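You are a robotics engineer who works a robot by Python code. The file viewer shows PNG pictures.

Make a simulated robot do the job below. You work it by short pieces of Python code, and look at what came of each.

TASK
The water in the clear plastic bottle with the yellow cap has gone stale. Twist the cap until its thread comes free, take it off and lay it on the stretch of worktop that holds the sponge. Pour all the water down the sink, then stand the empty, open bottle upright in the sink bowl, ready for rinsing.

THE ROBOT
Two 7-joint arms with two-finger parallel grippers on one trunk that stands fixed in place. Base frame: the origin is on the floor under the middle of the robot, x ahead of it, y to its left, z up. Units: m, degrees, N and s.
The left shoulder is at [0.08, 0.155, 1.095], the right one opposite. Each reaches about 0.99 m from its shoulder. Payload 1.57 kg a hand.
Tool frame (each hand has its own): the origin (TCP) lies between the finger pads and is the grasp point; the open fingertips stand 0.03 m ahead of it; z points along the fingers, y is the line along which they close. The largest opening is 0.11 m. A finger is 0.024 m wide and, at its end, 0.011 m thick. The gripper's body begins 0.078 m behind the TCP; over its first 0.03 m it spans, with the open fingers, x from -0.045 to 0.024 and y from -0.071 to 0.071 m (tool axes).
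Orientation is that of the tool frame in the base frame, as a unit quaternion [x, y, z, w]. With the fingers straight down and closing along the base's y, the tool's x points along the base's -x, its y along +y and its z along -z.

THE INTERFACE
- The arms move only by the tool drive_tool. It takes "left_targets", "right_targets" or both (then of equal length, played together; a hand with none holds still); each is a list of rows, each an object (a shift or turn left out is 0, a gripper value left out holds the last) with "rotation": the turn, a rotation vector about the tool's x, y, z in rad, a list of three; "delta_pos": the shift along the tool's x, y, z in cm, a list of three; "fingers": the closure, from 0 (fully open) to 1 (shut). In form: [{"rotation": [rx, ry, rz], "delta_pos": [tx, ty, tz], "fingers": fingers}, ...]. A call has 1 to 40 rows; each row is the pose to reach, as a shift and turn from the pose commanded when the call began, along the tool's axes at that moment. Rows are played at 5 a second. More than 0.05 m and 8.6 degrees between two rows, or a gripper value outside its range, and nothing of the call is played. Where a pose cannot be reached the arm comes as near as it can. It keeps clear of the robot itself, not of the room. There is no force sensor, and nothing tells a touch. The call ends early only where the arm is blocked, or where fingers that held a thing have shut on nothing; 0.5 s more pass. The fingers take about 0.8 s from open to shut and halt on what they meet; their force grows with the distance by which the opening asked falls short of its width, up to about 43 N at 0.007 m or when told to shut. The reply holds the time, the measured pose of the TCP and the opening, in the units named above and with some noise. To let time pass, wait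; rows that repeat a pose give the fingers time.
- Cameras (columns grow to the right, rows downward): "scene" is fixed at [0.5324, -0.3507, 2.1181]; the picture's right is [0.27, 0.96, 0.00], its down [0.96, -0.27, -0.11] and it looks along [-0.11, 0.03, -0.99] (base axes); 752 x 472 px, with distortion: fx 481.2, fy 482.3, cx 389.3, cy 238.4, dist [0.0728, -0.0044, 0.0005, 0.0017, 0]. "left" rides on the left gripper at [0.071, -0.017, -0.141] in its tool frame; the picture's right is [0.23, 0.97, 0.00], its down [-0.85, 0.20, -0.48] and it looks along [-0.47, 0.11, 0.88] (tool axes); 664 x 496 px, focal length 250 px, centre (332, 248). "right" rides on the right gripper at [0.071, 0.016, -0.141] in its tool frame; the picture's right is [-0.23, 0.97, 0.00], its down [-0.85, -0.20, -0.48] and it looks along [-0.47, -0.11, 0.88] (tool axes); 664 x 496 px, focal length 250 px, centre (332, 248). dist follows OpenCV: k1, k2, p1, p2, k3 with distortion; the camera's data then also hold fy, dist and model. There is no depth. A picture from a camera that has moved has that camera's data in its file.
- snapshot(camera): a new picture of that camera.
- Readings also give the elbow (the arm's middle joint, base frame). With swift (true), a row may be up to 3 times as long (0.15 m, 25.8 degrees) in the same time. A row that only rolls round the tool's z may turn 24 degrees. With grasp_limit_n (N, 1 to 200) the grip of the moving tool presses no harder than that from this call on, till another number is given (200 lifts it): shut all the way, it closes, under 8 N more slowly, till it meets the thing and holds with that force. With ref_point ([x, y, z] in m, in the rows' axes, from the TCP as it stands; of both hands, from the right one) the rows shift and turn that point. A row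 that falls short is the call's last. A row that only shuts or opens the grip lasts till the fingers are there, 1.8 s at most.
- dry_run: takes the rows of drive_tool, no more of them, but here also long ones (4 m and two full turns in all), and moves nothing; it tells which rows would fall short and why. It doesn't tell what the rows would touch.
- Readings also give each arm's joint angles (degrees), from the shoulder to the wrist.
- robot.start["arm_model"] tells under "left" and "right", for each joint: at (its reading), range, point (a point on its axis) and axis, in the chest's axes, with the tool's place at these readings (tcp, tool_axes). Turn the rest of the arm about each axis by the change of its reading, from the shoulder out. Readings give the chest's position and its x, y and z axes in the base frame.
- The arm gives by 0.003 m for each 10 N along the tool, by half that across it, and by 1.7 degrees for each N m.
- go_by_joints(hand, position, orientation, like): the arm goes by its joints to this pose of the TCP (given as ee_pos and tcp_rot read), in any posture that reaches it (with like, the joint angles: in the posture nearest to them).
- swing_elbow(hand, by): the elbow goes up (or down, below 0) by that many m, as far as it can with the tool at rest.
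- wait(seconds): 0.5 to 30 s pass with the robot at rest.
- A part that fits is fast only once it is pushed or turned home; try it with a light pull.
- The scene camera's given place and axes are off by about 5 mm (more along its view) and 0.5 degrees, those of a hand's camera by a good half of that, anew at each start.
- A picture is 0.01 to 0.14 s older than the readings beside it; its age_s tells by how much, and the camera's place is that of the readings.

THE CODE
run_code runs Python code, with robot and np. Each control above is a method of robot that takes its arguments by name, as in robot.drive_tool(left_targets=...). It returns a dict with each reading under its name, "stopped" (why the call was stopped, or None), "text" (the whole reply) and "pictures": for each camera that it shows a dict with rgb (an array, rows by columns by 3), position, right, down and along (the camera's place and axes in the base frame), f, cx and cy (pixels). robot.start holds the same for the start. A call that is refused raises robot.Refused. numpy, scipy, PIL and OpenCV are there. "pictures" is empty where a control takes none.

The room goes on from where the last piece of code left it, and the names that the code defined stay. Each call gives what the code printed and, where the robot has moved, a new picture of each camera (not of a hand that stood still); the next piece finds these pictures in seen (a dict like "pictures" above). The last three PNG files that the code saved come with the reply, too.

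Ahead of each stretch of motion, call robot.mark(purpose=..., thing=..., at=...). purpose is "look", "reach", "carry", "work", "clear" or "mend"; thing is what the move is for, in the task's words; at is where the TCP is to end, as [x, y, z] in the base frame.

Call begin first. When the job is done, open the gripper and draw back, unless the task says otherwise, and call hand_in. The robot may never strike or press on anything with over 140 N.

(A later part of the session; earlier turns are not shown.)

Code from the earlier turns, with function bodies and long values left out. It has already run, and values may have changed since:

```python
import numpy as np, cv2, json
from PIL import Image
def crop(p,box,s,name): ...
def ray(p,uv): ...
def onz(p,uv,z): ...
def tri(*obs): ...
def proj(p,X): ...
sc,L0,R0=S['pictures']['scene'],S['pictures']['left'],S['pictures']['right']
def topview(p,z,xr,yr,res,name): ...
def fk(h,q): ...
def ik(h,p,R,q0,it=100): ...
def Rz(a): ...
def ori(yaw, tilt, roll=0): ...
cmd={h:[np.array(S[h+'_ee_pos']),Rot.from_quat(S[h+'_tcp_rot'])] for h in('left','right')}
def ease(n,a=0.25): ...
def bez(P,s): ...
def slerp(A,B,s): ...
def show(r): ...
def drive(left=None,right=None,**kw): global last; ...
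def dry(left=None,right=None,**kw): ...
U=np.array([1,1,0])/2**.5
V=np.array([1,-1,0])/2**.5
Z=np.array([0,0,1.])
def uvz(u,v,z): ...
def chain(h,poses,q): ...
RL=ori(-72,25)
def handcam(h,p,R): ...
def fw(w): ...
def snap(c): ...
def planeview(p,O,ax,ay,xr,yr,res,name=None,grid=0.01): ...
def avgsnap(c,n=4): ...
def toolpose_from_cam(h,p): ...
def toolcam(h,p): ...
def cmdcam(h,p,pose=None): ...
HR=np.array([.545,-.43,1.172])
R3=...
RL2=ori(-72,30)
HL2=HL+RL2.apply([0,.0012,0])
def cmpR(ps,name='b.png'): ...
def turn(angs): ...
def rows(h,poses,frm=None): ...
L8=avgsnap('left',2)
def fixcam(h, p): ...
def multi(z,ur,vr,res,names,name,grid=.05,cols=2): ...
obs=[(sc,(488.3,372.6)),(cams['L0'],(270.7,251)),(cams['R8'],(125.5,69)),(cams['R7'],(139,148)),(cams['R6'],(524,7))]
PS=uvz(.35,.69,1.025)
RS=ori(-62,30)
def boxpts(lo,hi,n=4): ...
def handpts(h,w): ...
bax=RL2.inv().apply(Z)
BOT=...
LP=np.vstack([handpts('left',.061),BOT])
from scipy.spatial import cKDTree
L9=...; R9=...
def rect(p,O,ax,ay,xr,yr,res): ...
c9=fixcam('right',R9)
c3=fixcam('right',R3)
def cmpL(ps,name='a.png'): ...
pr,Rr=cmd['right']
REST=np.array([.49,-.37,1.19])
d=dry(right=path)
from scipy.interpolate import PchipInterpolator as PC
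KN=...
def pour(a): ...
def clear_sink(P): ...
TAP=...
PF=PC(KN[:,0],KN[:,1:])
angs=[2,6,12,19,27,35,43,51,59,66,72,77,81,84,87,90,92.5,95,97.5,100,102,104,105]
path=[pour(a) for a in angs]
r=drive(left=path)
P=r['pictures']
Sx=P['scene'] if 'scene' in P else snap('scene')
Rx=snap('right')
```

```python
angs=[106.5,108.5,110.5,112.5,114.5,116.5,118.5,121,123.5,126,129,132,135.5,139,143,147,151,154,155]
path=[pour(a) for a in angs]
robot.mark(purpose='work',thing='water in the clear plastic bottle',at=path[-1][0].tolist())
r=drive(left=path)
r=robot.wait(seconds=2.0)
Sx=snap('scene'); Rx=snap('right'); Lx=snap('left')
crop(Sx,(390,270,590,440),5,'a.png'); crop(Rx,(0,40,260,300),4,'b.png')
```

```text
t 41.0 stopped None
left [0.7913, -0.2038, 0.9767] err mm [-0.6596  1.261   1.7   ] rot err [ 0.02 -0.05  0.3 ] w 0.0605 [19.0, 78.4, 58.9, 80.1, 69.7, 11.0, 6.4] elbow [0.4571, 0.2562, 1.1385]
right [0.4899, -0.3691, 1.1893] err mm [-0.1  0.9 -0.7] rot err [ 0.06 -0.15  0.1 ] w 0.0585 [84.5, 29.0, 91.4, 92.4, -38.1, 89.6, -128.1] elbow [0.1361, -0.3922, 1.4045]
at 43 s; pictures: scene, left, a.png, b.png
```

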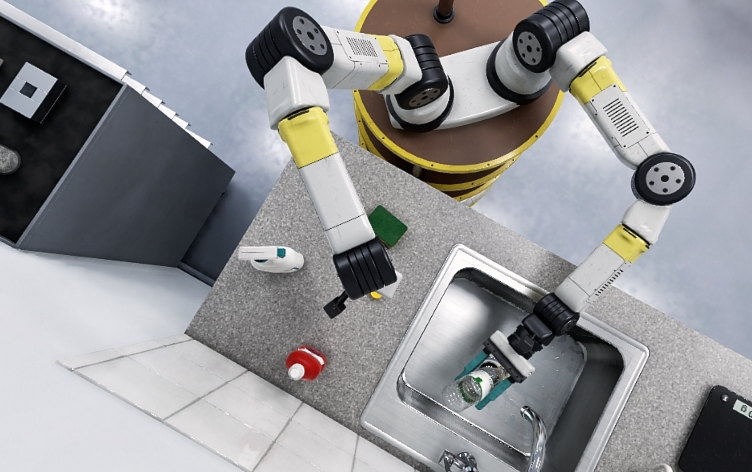

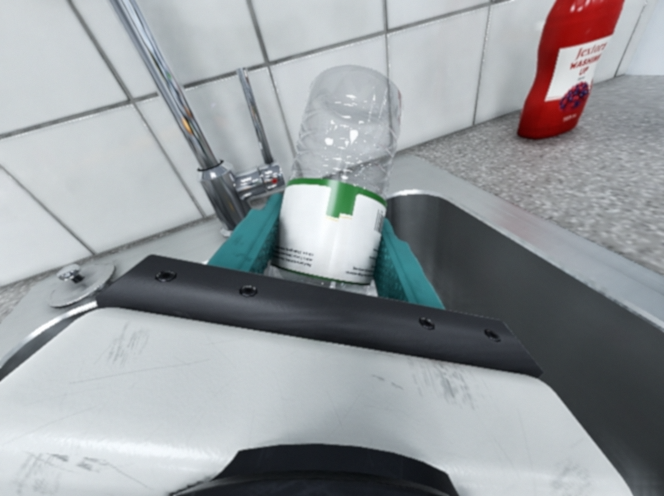

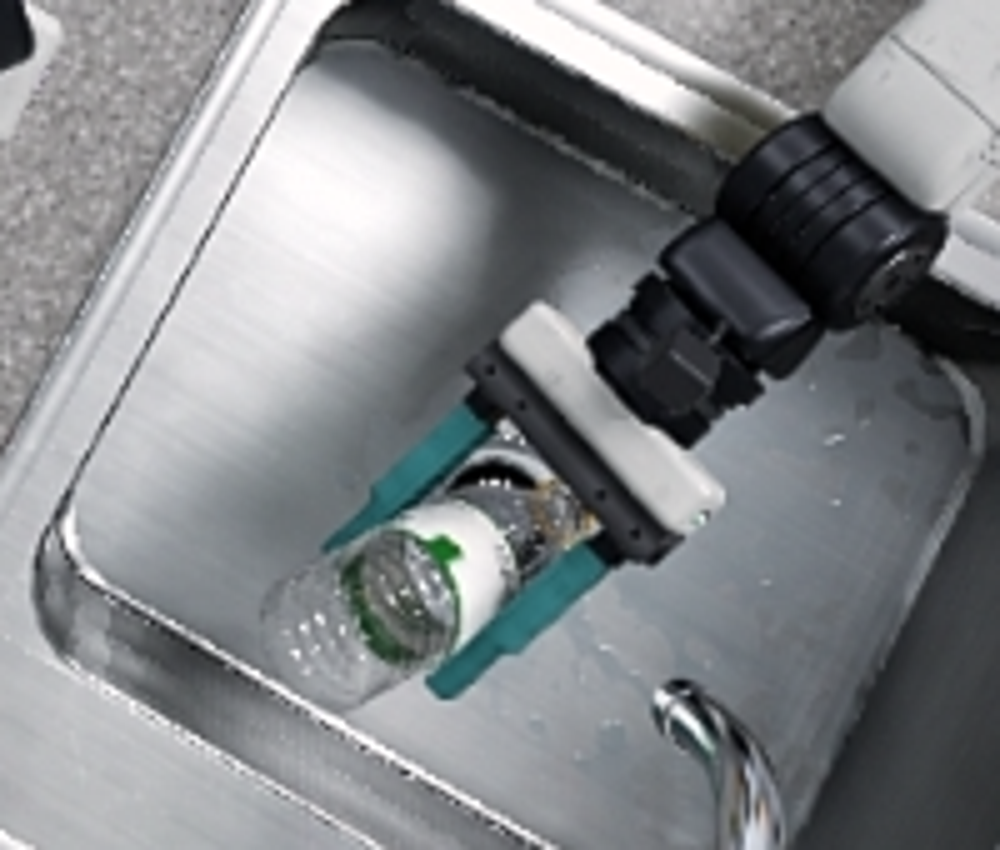

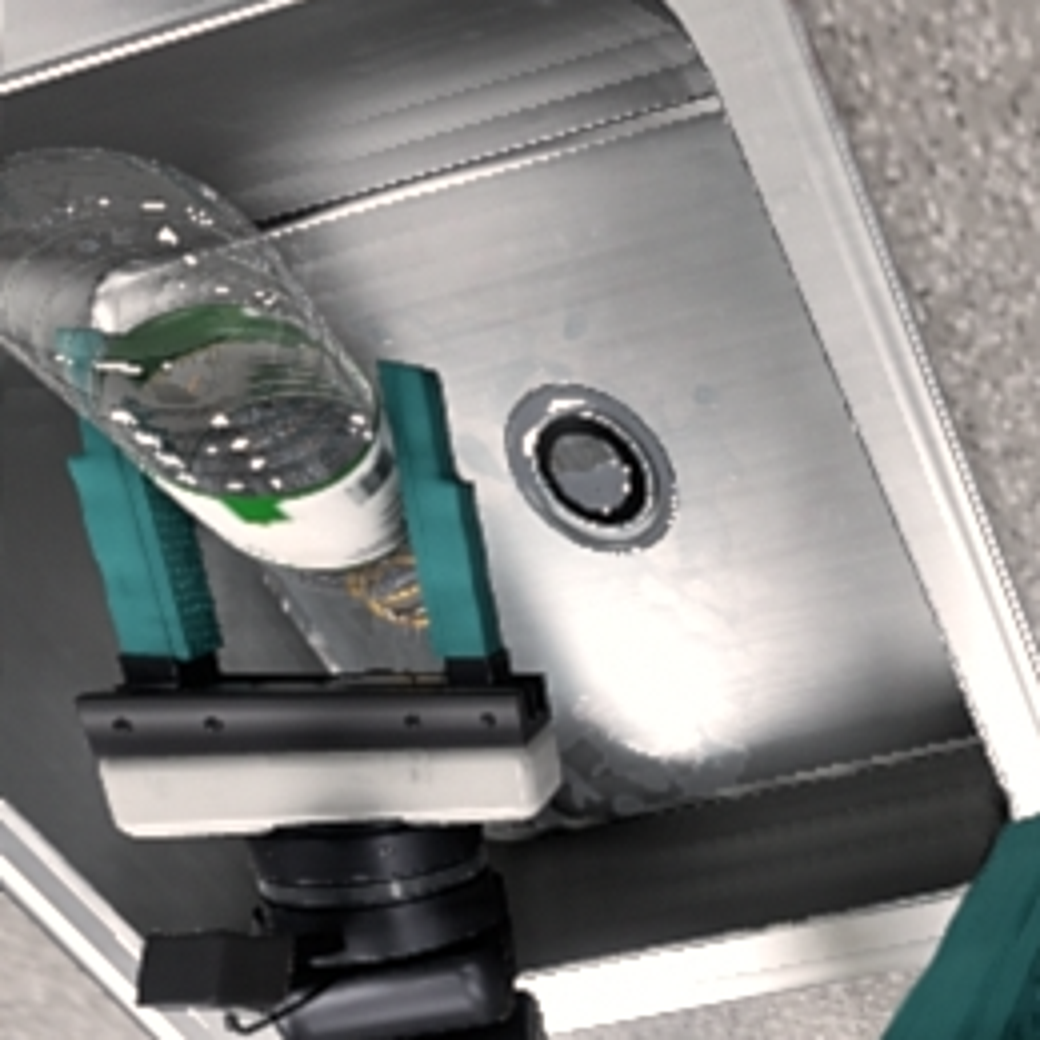

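```python
r=robot.wait(seconds=1.5)
Sy=snap('scene'); Ry=snap('right')
def cr(p,box,s): im=Image.fromarray(p['rgb']).crop(box); return np.array(im.resize((im.width*s,im.height*s),Image.BICUBIC))
Image.fromarray(np.vstack([np.hstack([cr(p,(440,335,540,420),6) for p in(Sx,Sy)]),np.hstack([cr(p,(10,110,130,220),5) for p in(Rx,Ry)])])).save('a.png')
KB=np.array([[0,.415,.705,.975,-62,11,155],[.3,.398,.705,.945,-62,20,104],[.6,.388,.715,.922,-62,27,50],[.88,.381,.728,.893,-62,30,4],[1,.38,.73,.866,-62,30,0]])
PB=PC(KB[:,0],KB[:,1:])
def back(s):
    u,v,z,y,t,a=PB(s); return uvz(u,v,z),ori(y,t,-a)
bp=[back(s) for s in ease(25,.1)]
prev=cmd['left']
for p,R in bp:
    P=p+R.apply(LP); print(np.degrees((R*prev[1].inv()).magnitude()).round(1),'sink',clear_sink(P).round(3),'tap',cKDTree(P).query(TAP)[0].min().round(3),'low',P[:,2].min().round(3)); prev=(p,R)
chain('left',bp[4::5]+[(uvz(.38,.73,.83),bp[-1][1])],r['left_joint angles'])
dry(left=bp)
cy=fixcam('right',Ry)
X,e=tri(*obs[1:],(cy,(591/4-.5,40+467/4-.5)));print(X,e,X@U,X@V)
```

```text
1.5 sink 0.043 tap 0.072 low 0.884
4.5 sink 0.042 tap 0.071 low 0.886
7.2 sink 0.042 tap 0.072 low 0.889
7.6 sink 0.043 tap 0.075 low 0.895
7.7 sink 0.046 tap 0.081 low 0.901
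7.7 sink 0.05 tap 0.085 low 0.898
7.8 sink 0.05 tap 0.085 low 0.892
7.8 sink 0.044 tap 0.086 low 0.888
8.0 sink 0.042 tap 0.088 low 0.884
8.1 sink 0.04 tap 0.093 low 0.881
8.2 sink 0.038 tap 0.099 low 0.875
8.2 sink 0.036 tap 0.102 low 0.862
8.1 sink 0.037 tap 0.094 low 0.851
8.0 sink 0.04 tap 0.089 low 0.84
7.8 sink 0.044 tap 0.088 low 0.831
8.5 sink 0.05 tap 0.09 low 0.822
9.0 sink 0.055 tap 0.094 low 0.815
8.8 sink 0.056 tap 0.101 low 0.81
7.8 sink 0.055 tap 0.109 low 0.806
6.2 sink 0.057 tap 0.117 low 0.802
3.8 sink 0.057 tap 0.117 low 0.797
2.2 sink 0.055 tap 0.119 low 0.789
1.5 sink 0.051 tap 0.123 low 0.78
0.4 sink 0.045 tap 0.127 low 0.773
0.0 sink 0.043 tap 0.127 low 0.771
left [ 0.7846 -0.2124  0.9574] [16. 77. 56. 79. 59.  8. -8.] 0.0 elbow [0.4613 0.2432 1.1454] wrist [ 0.675  -0.0065  1.0255]
left [ 0.7785 -0.2205  0.938 ] [ 13.  75.  52.  79.  42.   6. -26.] 0.0 elbow [0.4623 0.2231 1.1642] wrist [ 0.673  -0.0221  1.0304]
left [ 0.78   -0.2318  0.921 ] [  8.  73.  46.  75.  25.   7. -45.] 0.0 elbow [0.4638 0.1947 1.1762] wrist [ 0.6785 -0.0409  1.032 ]
left [ 0.7837 -0.2438  0.8994] [  5.  75.  45.  72.   6.   8. -66.] 0.0 elbow [0.4675 0.1755 1.1647] wrist [ 0.6847 -0.0578  1.0204]
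left [ 0.7849 -0.2475  0.866 ] [  5.  80.  47.  69.   1.   7. -72.] 0.0 elbow [0.4719 0.1725 1.1349] wrist [ 0.686  -0.0617  0.9875]
left [ 0.7849 -0.2475  0.83  ] [  6.  84.  48.  67.  -0.   7. -75.] 0.0 elbow [0.474  0.1713 1.1037] wrist [ 0.686  -0.0617  0.9515]
every row is in reach
[ 0.8271 -0.1298  0.7328] [0.0054, 0.0034, 0.0029, 0.0036, 0.0033] 0.4930401533276169 0.6766393771697511
at 44 s; pictures: scene, a.png
```

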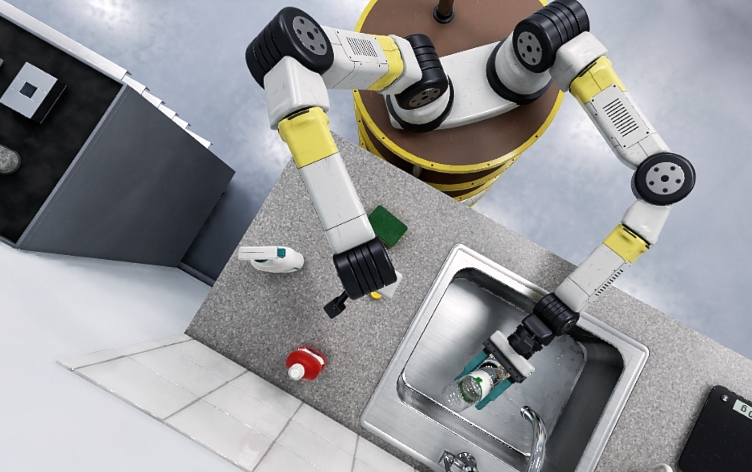

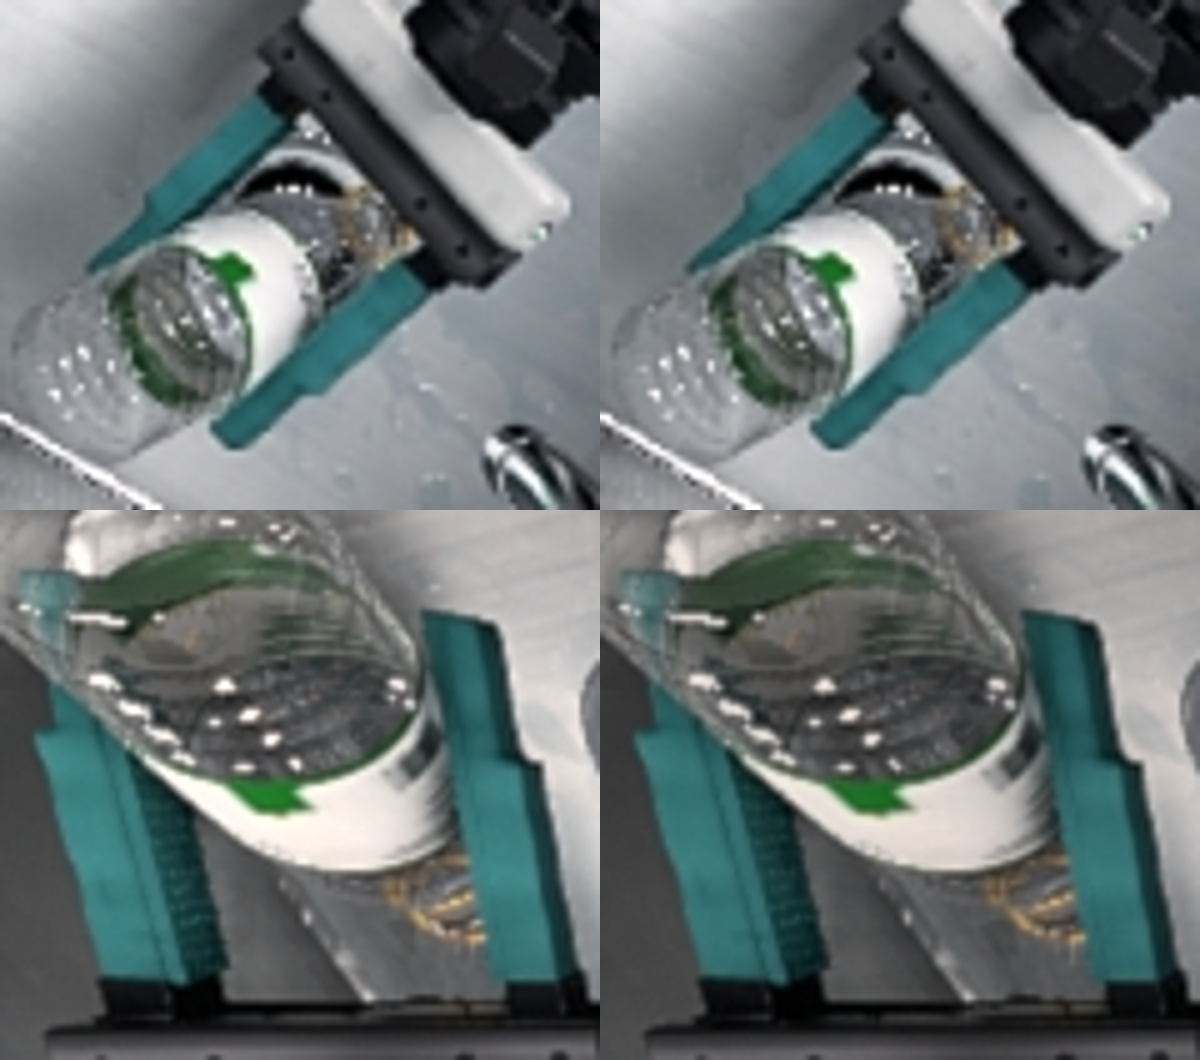

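```python
KB=np.array([[0,.415,.705,.975,-62,11,155],[.3,.398,.707,.945,-62,20,106],[.6,.388,.720,.922,-61,27,57],[.85,.382,.735,.892,-60,29.5,17],[1,.38,.74,.866,-60,30,0]])
PB=PC(KB[:,0],KB[:,1:])
bp=[back(s) for s in ease(24,.1)]
print(max(np.degrees((b[1]*a[1].inv()).magnitude()) for a,b in zip(bp[:-1],bp[1:])),min(clear_sink(p+R.apply(LP)) for p,R in bp))
d=dry(left=bp)
if 'every row' in d['text']:
    robot.mark(purpose='carry',thing='empty, open bottle',at=uvz(.38,.74,.834).tolist())
    r=drive(left=bp)
    L10=avgsnap('left',3); R10=avgsnap('right',3)
    cmpL([L9,L10]); crop(R10,(0,40,260,400),3,'b.png')
```

```text
7.7444772764156555 0.0348189868888117
every row is in reach
t 50.3 stopped None
left [0.7926, -0.2525, 0.8677] err mm [0.6404 2.0584 1.7   ] rot err [ 0.24 -0.07  0.29] w 0.0605 [4.4, 79.0, 45.7, 69.9, -0.3, 4.8, -68.4] elbow [0.47, 0.1634, 1.1406]
right [0.49, -0.3693, 1.1893] err mm [ 0.   0.7 -0.7] rot err [ 0.06 -0.15  0.1 ] w 0.0585 [84.5, 28.9, 91.4, 92.4, -38.0, 89.6, -128.0] elbow [0.1361, -0.3922, 1.4045]
at 50 s; pictures: scene, left, a.png, b.png
```

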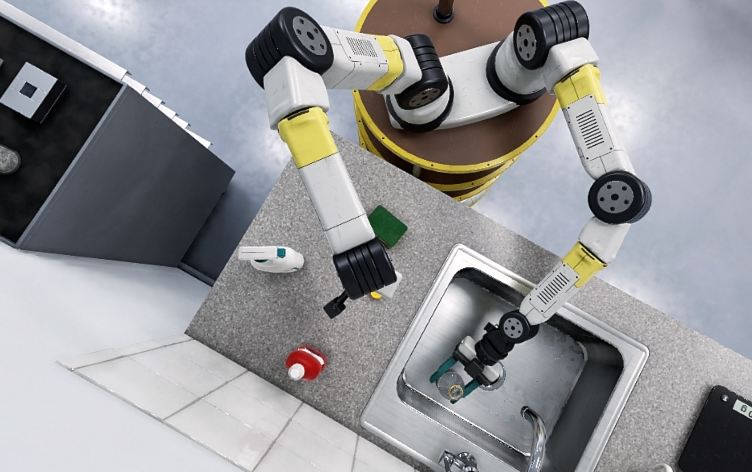

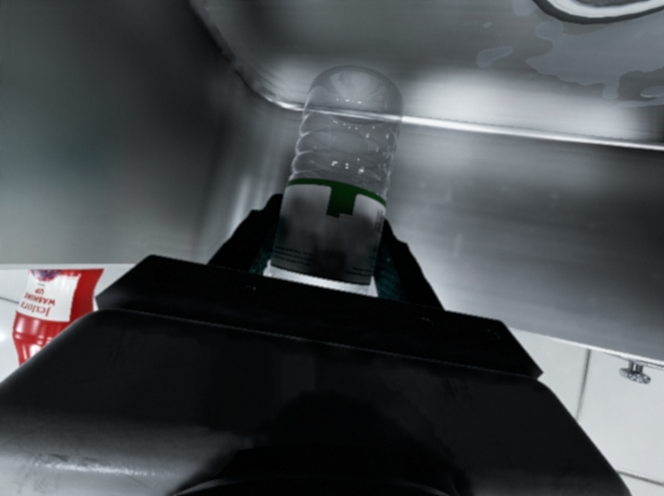

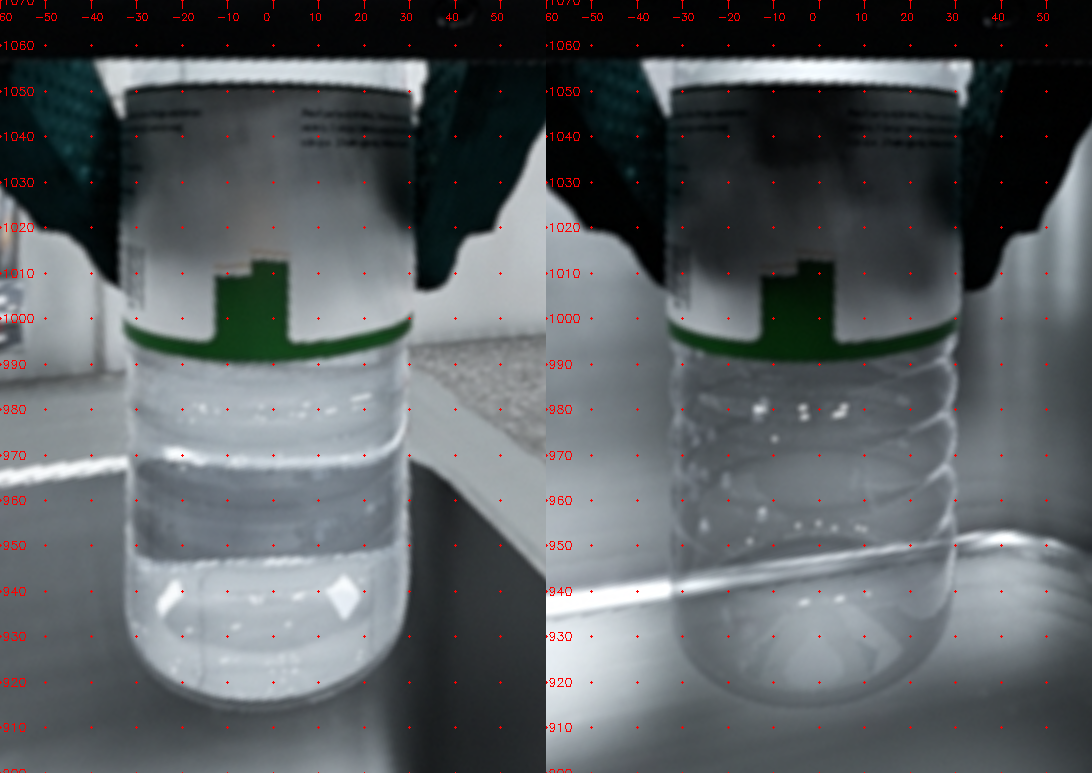

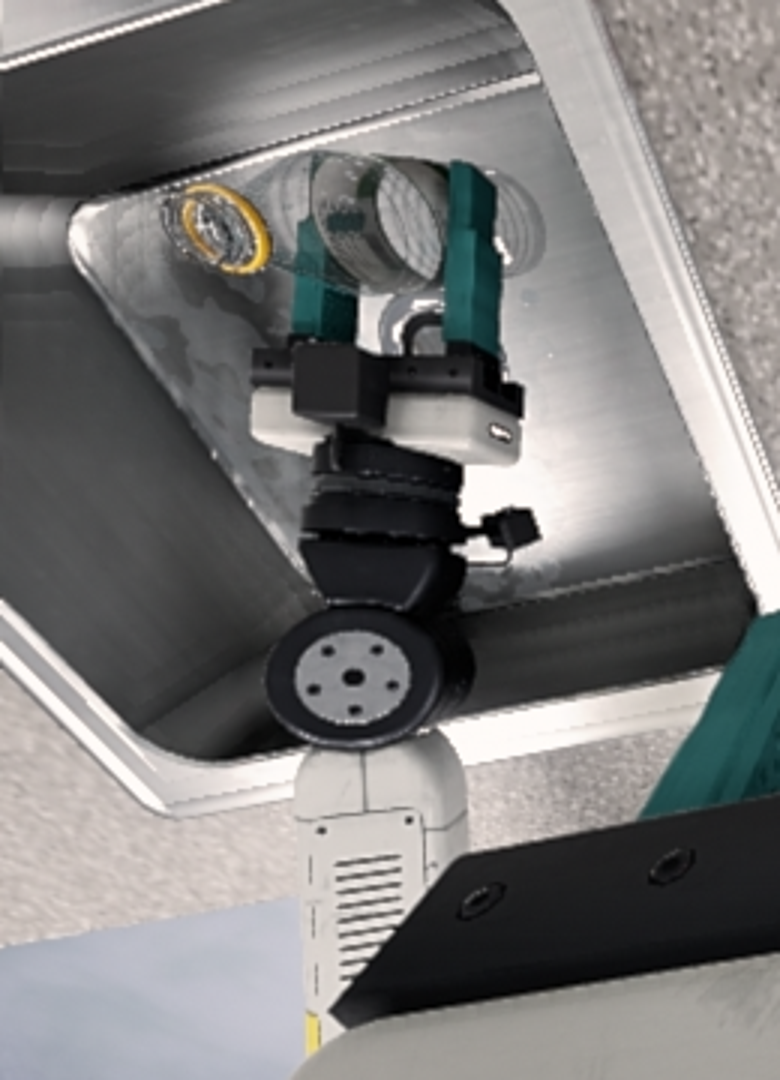

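```python
c10=cmdcam('left',L10); c9l=cmdcam('left',L9,(PS,RS))
def brightrow(p,col,r0,r1):
    g=cv2.GaussianBlur(cv2.cvtColor(p['rgb'],cv2.COLOR_RGB2GRAY).astype(float),(0,0),.7)[r0:r1,col]; return r0+g.argmax(),g.round()
print(brightrow(L10,430,112,135)); print(brightrow(L9,430,0,22))
ims=[]
for z in(.73,.74,.75):
    ims.append(np.hstack([planeview(c,[0,0,z],U,V,(.26,.58),(.65,.86),.0007,grid=.02) for c in(c10,c9l,cy)]))
Image.fromarray(np.vstack(ims)).save('a.png')
for z in(.84,.825):
    q,e=ik('left',uvz(.38,.74,z),cmd['left'][1],last['left_joint angles']); _,_,pts,axs=fk('left',q)
    line=np.array([pts[5]+(pts[4]-pts[5])*s for s in np.linspace(0,1,40)]); print(z,clear_sink(line),pts[4]@V,pts[4][2],pts[5]@V,pts[5][2])
q=last['left_joint angles']; _,_,pts,axs=fk('left',q); a=(pts[4]-pts[5]);a/=np.linalg.norm(a)
c=fixcam('right',R10); nrm=np.cross(a,pts[5]-c['position']);nrm/=np.linalg.norm(nrm)
planeview(c,pts[5],a,nrm,(-.08,.22),(-.08,.08),.0004,'b.png',grid=.02);
```

```text
(np.int64(121), array([224., 223., 222., 219., 209., 199., 208., 233., 251., 254., 254., 254., 248., 223., 190., 167., 157., 156., 159., 163., 166., 169., 168.]))
(np.int64(8), array([116., 118., 118., 115., 122., 155., 202., 235., 247., 246., 236., 212., 181., 149., 120., 108., 113., 120., 126., 131., 136., 141.]))
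0.84 0.07733592696885618 0.3305608540143312 1.0725324961504628 0.5366960009959276 0.9614774699463954
0.825 0.06422715686003638 0.33083492856908425 1.057986878443468 0.5366960757439617 0.9464781577537038
at 50 s; pictures: a.png, b.png
```

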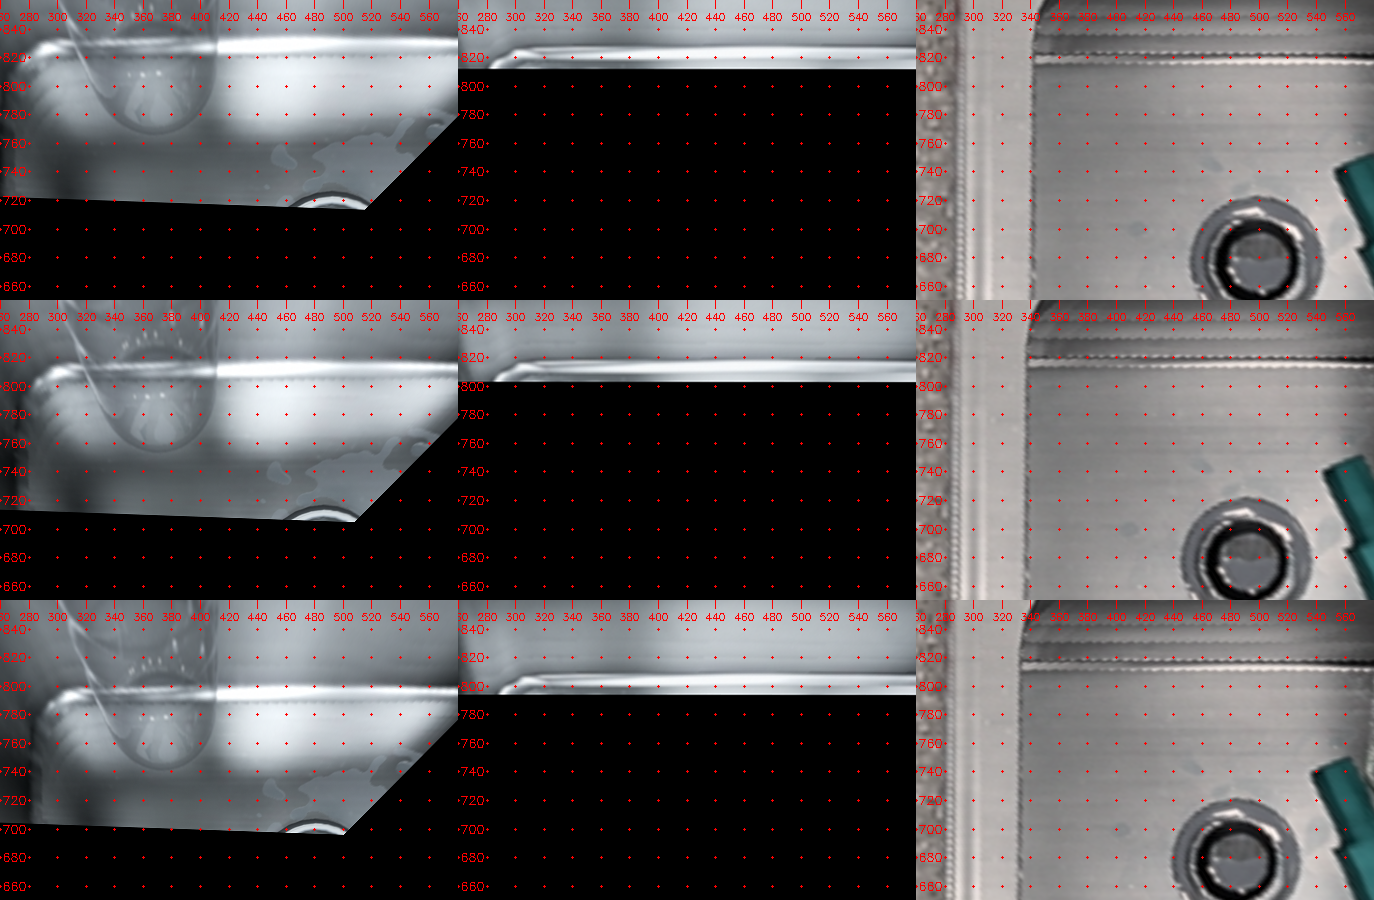

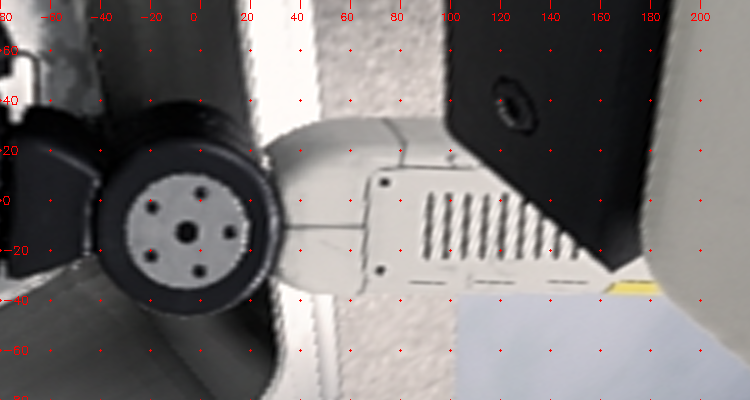

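```python
pl,Rl=cmd['left']; T=uvz(.38,.74,.830)
robot.mark(purpose='carry',thing='empty, open bottle',at=T.tolist())
r=drive(left=[(pl+(T-pl)*s,Rl) for s in(.15,.4,.65,.82,.93,1)])
L11=avgsnap('left',3); cmpL([L10,L11])
```

```text
t 51.8 stopped None
left [0.7918, -0.2533, 0.8322] err mm [-0.1596  1.2584  2.2   ] rot err [ 0.24 -0.07  0.29] w 0.0605 [5.1, 83.7, 47.1, 67.9, -2.3, 4.2, -70.5] elbow [0.4752, 0.1665, 1.109]
right [0.4899, -0.3693, 1.1893] err mm [-0.1  0.7 -0.7] rot err [ 0.06 -0.15  0.1 ] w 0.0585 [84.5, 28.9, 91.5, 92.4, -38.0, 89.6, -128.0] elbow [0.1361, -0.3922, 1.4045]
at 52 s; pictures: scene, left, a.png
```

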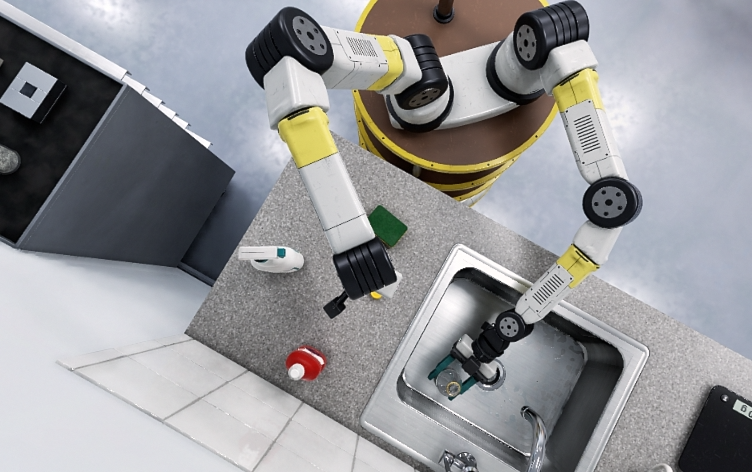

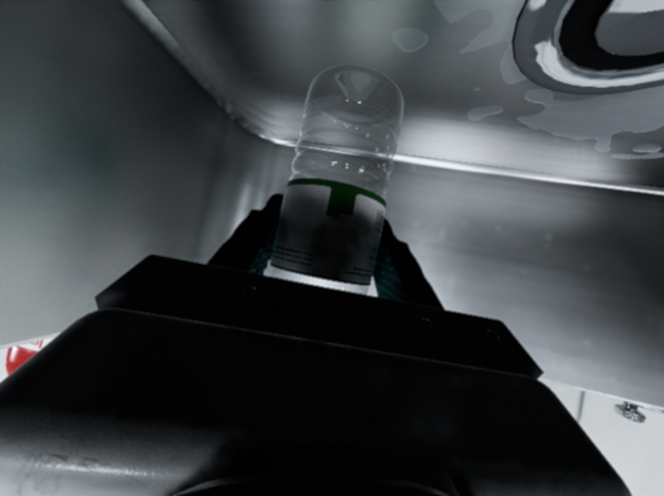

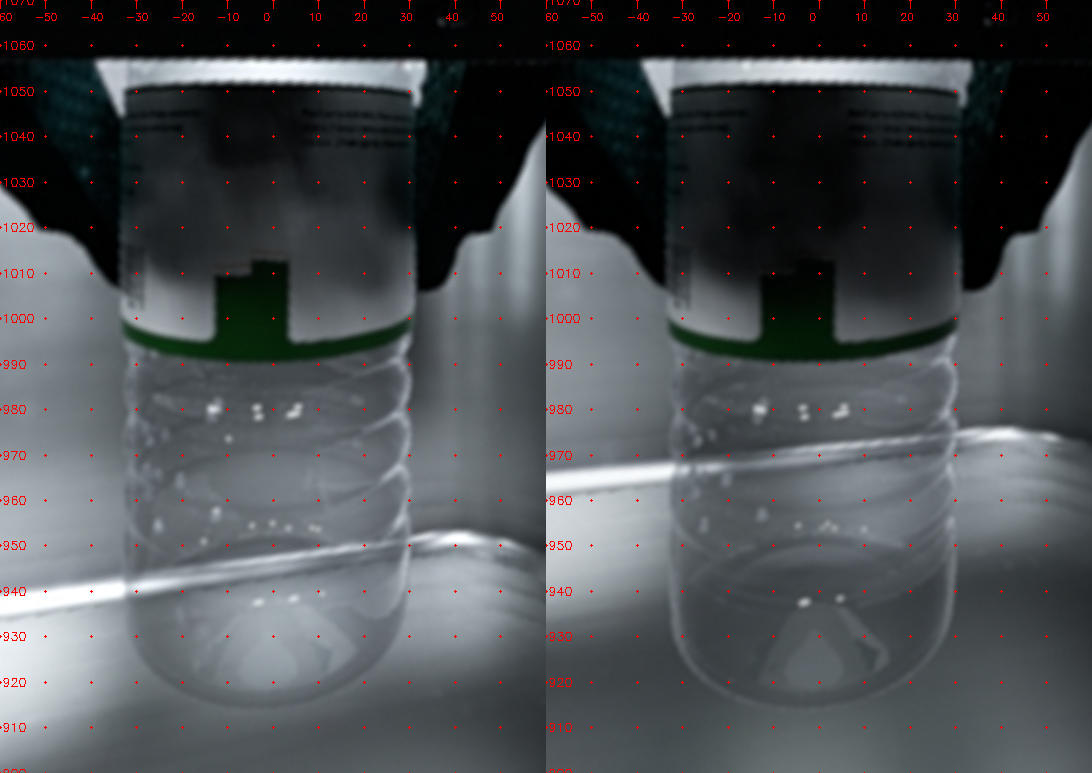

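```python
c10=fixcam('left',L10); c11=fixcam('left',L11); print(c10['position'],c11['position'])
for z in np.arange(.722,.745,.002):
    a=rect(c11,[0,0,z],U,V,(.435,.55),(.73,.775),.0005); b=rect(c10,[0,0,z],U,V,(.43,.555),(.725,.78),.0005)
    m=cv2.matchTemplate(b,a,cv2.TM_CCOEFF_NORMED); print(round(z,3),m.max().round(3),np.array(np.unravel_index(m.argmax(),m.shape))-10)
def gam(p): d=dict(p); d['rgb']=(255*(p['rgb']/255.)**.6).astype(np.uint8); return d
ims=[]
for z in (.730,.736):
    im=planeview(gam(c11),[0,0,z],U,V,(.32,.44),(.68,.80),.0002,grid=.01)
    t=np.array(last['left_ee_pos']); cv2.circle(im,(int((t@U-.32)/.0002),int((.80-t@V)/.0002)),int(.025/.0002),(255,255,0),1); ims.append(im)
Image.fromarray(np.hstack(ims)).save('a.png')
```

```text
[ 0.7026 -0.1241  0.8766] [ 0.701  -0.1248  0.8405]
0.722 0.636 [  6 -10]
0.724 0.661 [-8  2]
0.726 0.667 [-10   4]
0.728 0.678 [-10   4]
0.73 0.682 [  4 -10]
0.732 0.688 [  4 -10]
0.734 0.697 [ 2 -8]
0.736 0.668 [-1 -5]
0.738 0.682 [-3 -3]
0.74 0.677 [-5 -1]
0.742 0.656 [-6  1]
0.744 0.646 [-8  3]
at 52 s; pictures: a.png
```

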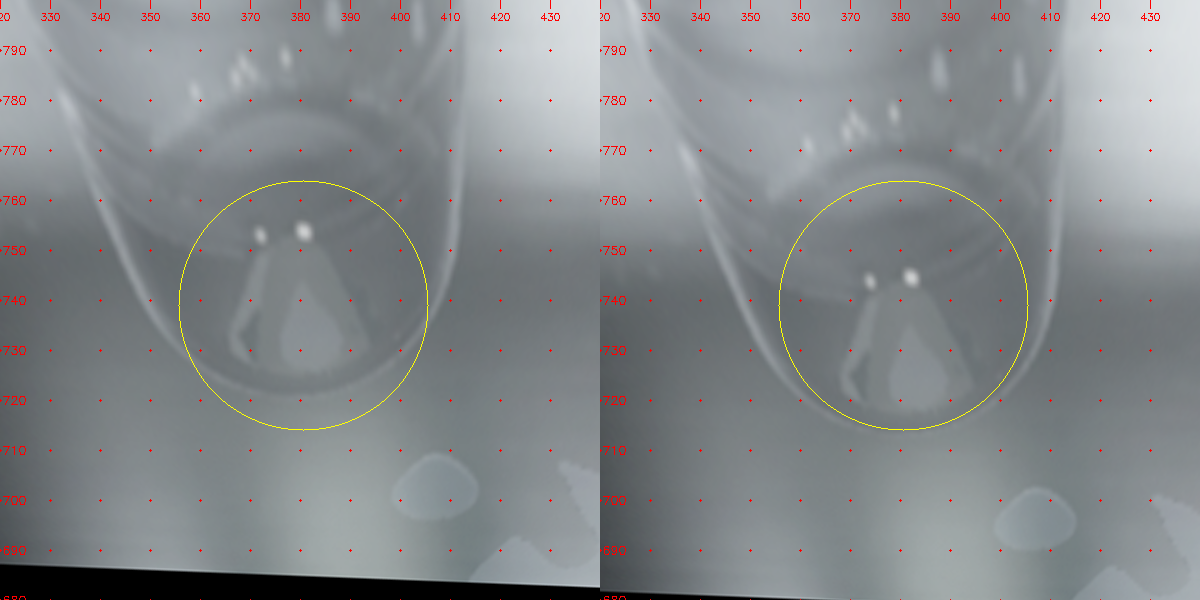

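```python
pl,Rl=cmd['left']
r=drive(left=[(pl-Z*.002,Rl)])
L12=avgsnap('left',3)
def shift(a,b,box):
    x0,y0,x1,y1=box; f=lambda p:cv2.cvtColor(p['rgb'],cv2.COLOR_RGB2GRAY)[y0:y1,x0:x1].astype(np.float32)
    W=np.eye(2,3,dtype=np.float32); return cv2.findTransformECC(f(a),f(b),W,cv2.MOTION_TRANSLATION)[1][:,2]
print('floor shift px',shift(L11,L12,(460,10,640,150)),'expected free',proj(cmdcam('left',L12),uvz(.48,.71,.735))-proj(cmdcam('left',L12,(pl,Rl)),uvz(.48,.71,.735)),'bottle',shift(L11,L12,(300,170,380,225)))
```

```text
t 52.3 stopped None
left [0.7929, -0.2539, 0.8298] err mm [0.9404 0.6584 1.8   ] rot err [ 0.24 -0.07  0.29] w 0.0605 [5.1, 84.0, 47.2, 67.6, -2.5, 4.2, -70.6] elbow [0.4736, 0.1653, 1.1124]
right [0.49, -0.3693, 1.1892] err mm [ 0.   0.7 -0.8] rot err [ 0.06 -0.15  0.1 ] w 0.0585 [84.5, 28.9, 91.4, 92.4, -38.0, 89.6, -128.0] elbow [0.1361, -0.3922, 1.4045]
floor shift px [1.5145 3.9224] expected free [[-0.7097  4.1737]] bottle [-0.076  -0.0249]
at 52 s; pictures: scene
```

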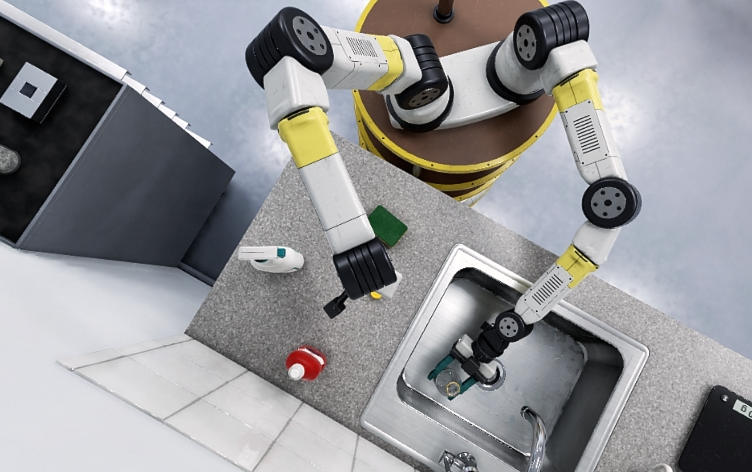

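```python
for i in range(3):
    pl,Rl=cmd['left']
    r=drive(left=[(pl-Z*.002,Rl)])
    if r['left_ee_pos'][2]-cmd['left'][0][2]>0.0027: break
L13=avgsnap('left',3)
print('floor shift px',shift(L12,L13,(460,10,640,150)),'bottle',shift(L12,L13,(300,170,380,225)))
```

```text
t 52.6 stopped None
left [0.7927, -0.2536, 0.8296] err mm [0.7404 0.9584 3.6   ] rot err [ 0.1  -0.11  0.26] w 0.0605 [5.2, 84.0, 47.3, 67.7, -2.5, 4.0, -70.7] elbow [0.4752, 0.1634, 1.1084]
right [0.4899, -0.3693, 1.1893] err mm [-0.1  0.7 -0.7] rot err [ 0.06 -0.15  0.1 ] w 0.0585 [84.5, 28.9, 91.4, 92.4, -38.0, 89.6, -128.0] elbow [0.1361, -0.3922, 1.4045]
floor shift px [-0.4632  0.5459] bottle [-0.0094  0.0104]
at 53 s; pictures: scene
```

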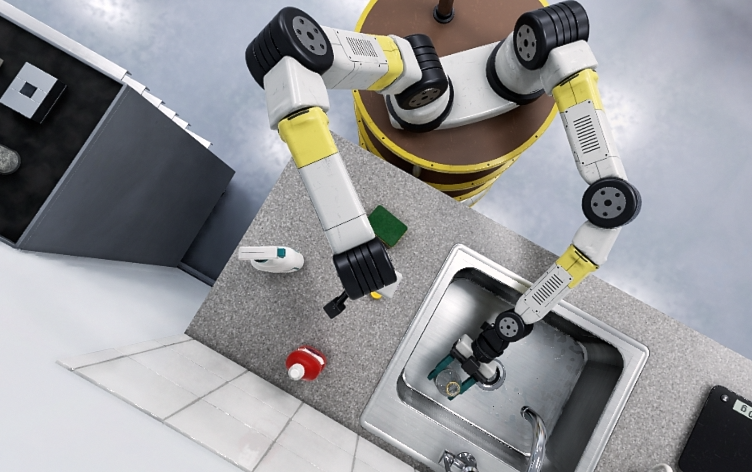

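```python
print(L13['position'],L12['position'],snap('left')['position'])
pl,Rl=cmd['left']
OUT=uvz(.36,.56,1.10)
robot.mark(purpose='clear',thing='empty, open bottle',at=OUT.tolist())
r=drive(left=[(pl+Z*.0015,Rl,fw(.061)),(pl+Z*.0015,Rl,0.0)])
L14=avgsnap('left',2); cmpL([gam(L13),gam(L14)]); crop(snap('right'),(0,40,260,300),3,'b.png')
```

```text
[ 0.6971 -0.1259  0.8383] [ 0.6975 -0.1262  0.8387] [ 0.6971 -0.1259  0.8383]
t 53.5 stopped None
left [0.7933, -0.2535, 0.83] err mm [1.3404 1.0584 2.5   ] rot err [ 0.13  0.22 -0.01] w 0.1098 [5.1, 84.1, 47.3, 67.1, -2.5, 5.0, -70.6] elbow [0.4725, 0.1623, 1.1093]
right [0.4899, -0.3693, 1.1892] err mm [-0.1  0.7 -0.8] rot err [ 0.06 -0.15  0.1 ] w 0.0585 [84.5, 28.9, 91.4, 92.4, -38.0, 89.6, -128.0] elbow [0.1361, -0.3922, 1.4045]
at 54 s; pictures: scene, left, a.png, b.png
```

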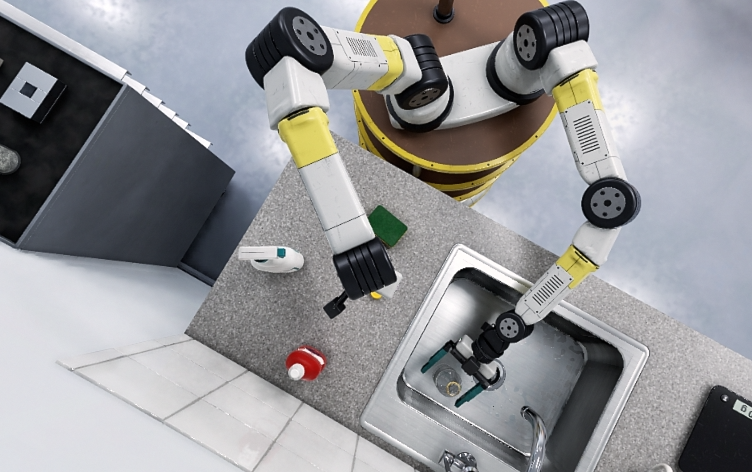

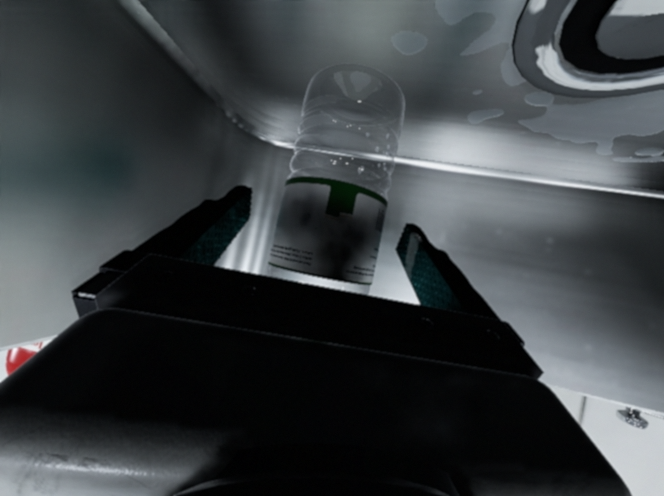

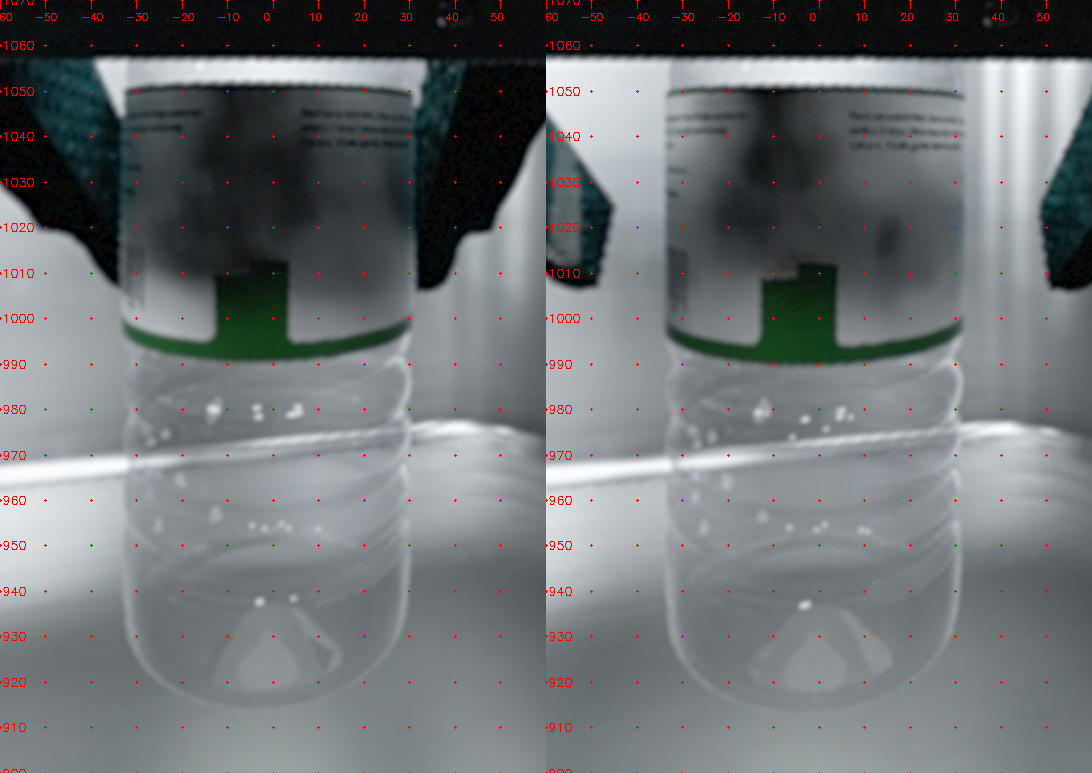

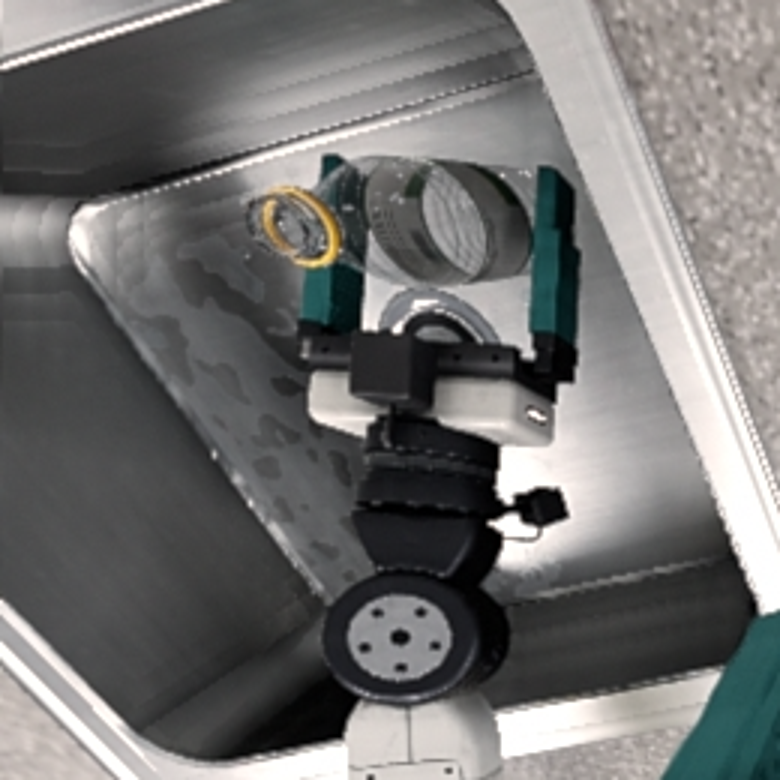

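```python
pl,Rl=cmd['left']; bk=-Rz(-60).apply([1,0,0])
OUT=pl+bk*.20+Z*.24
path=[(bez([pl,pl+bk*.075+Z*.10,OUT],s),Rl) for s in ease(10,.3)]
HP=handpts('left',.11); bt=cKDTree(pl+Rl.apply(BOT))
chk=np.array([[clear_sink(p+R.apply(HP)),cKDTree(p+R.apply(HP)).query(TAP)[0].min(),bt.query(p+R.apply(HP))[0].min()] for p,R in path]); print(chk.min(0))
d=dry(left=path)
if 'every row' in d['text'] and chk.min()>0.012:
    robot.mark(purpose='clear',thing='empty, open bottle',at=OUT.tolist())
    r=drive(left=path)
    Sf=snap('scene'); Rf=snap('right')
    crop(Rf,(0,40,400,300),3,'b.png'); Image.fromarray(np.vstack([cr(p,(200,190,680,450),2) for p in(sc,Sf)])).save('a.png')
```

```text
[0.0129 0.0973 0.0233]
every row is in reach
t 56.3 stopped None
left [0.6919, -0.0805, 1.0702] err mm [-0.0596  0.8534  2.7   ] rot err [ 0.13  0.22 -0.01] w 0.1098 [32.8, 46.9, 58.8, 104.3, 7.1, 10.3, -66.7] elbow [0.3494, 0.3297, 1.3259]
right [0.4896, -0.3686, 1.1903] err mm [-0.4  1.4  0.3] rot err [ 0.06 -0.15  0.1 ] w 0.0585 [84.4, 29.0, 91.3, 92.3, -38.1, 89.6, -128.0] elbow [0.1349, -0.3918, 1.4048]
at 56 s; pictures: scene, left, b.png, a.png
```

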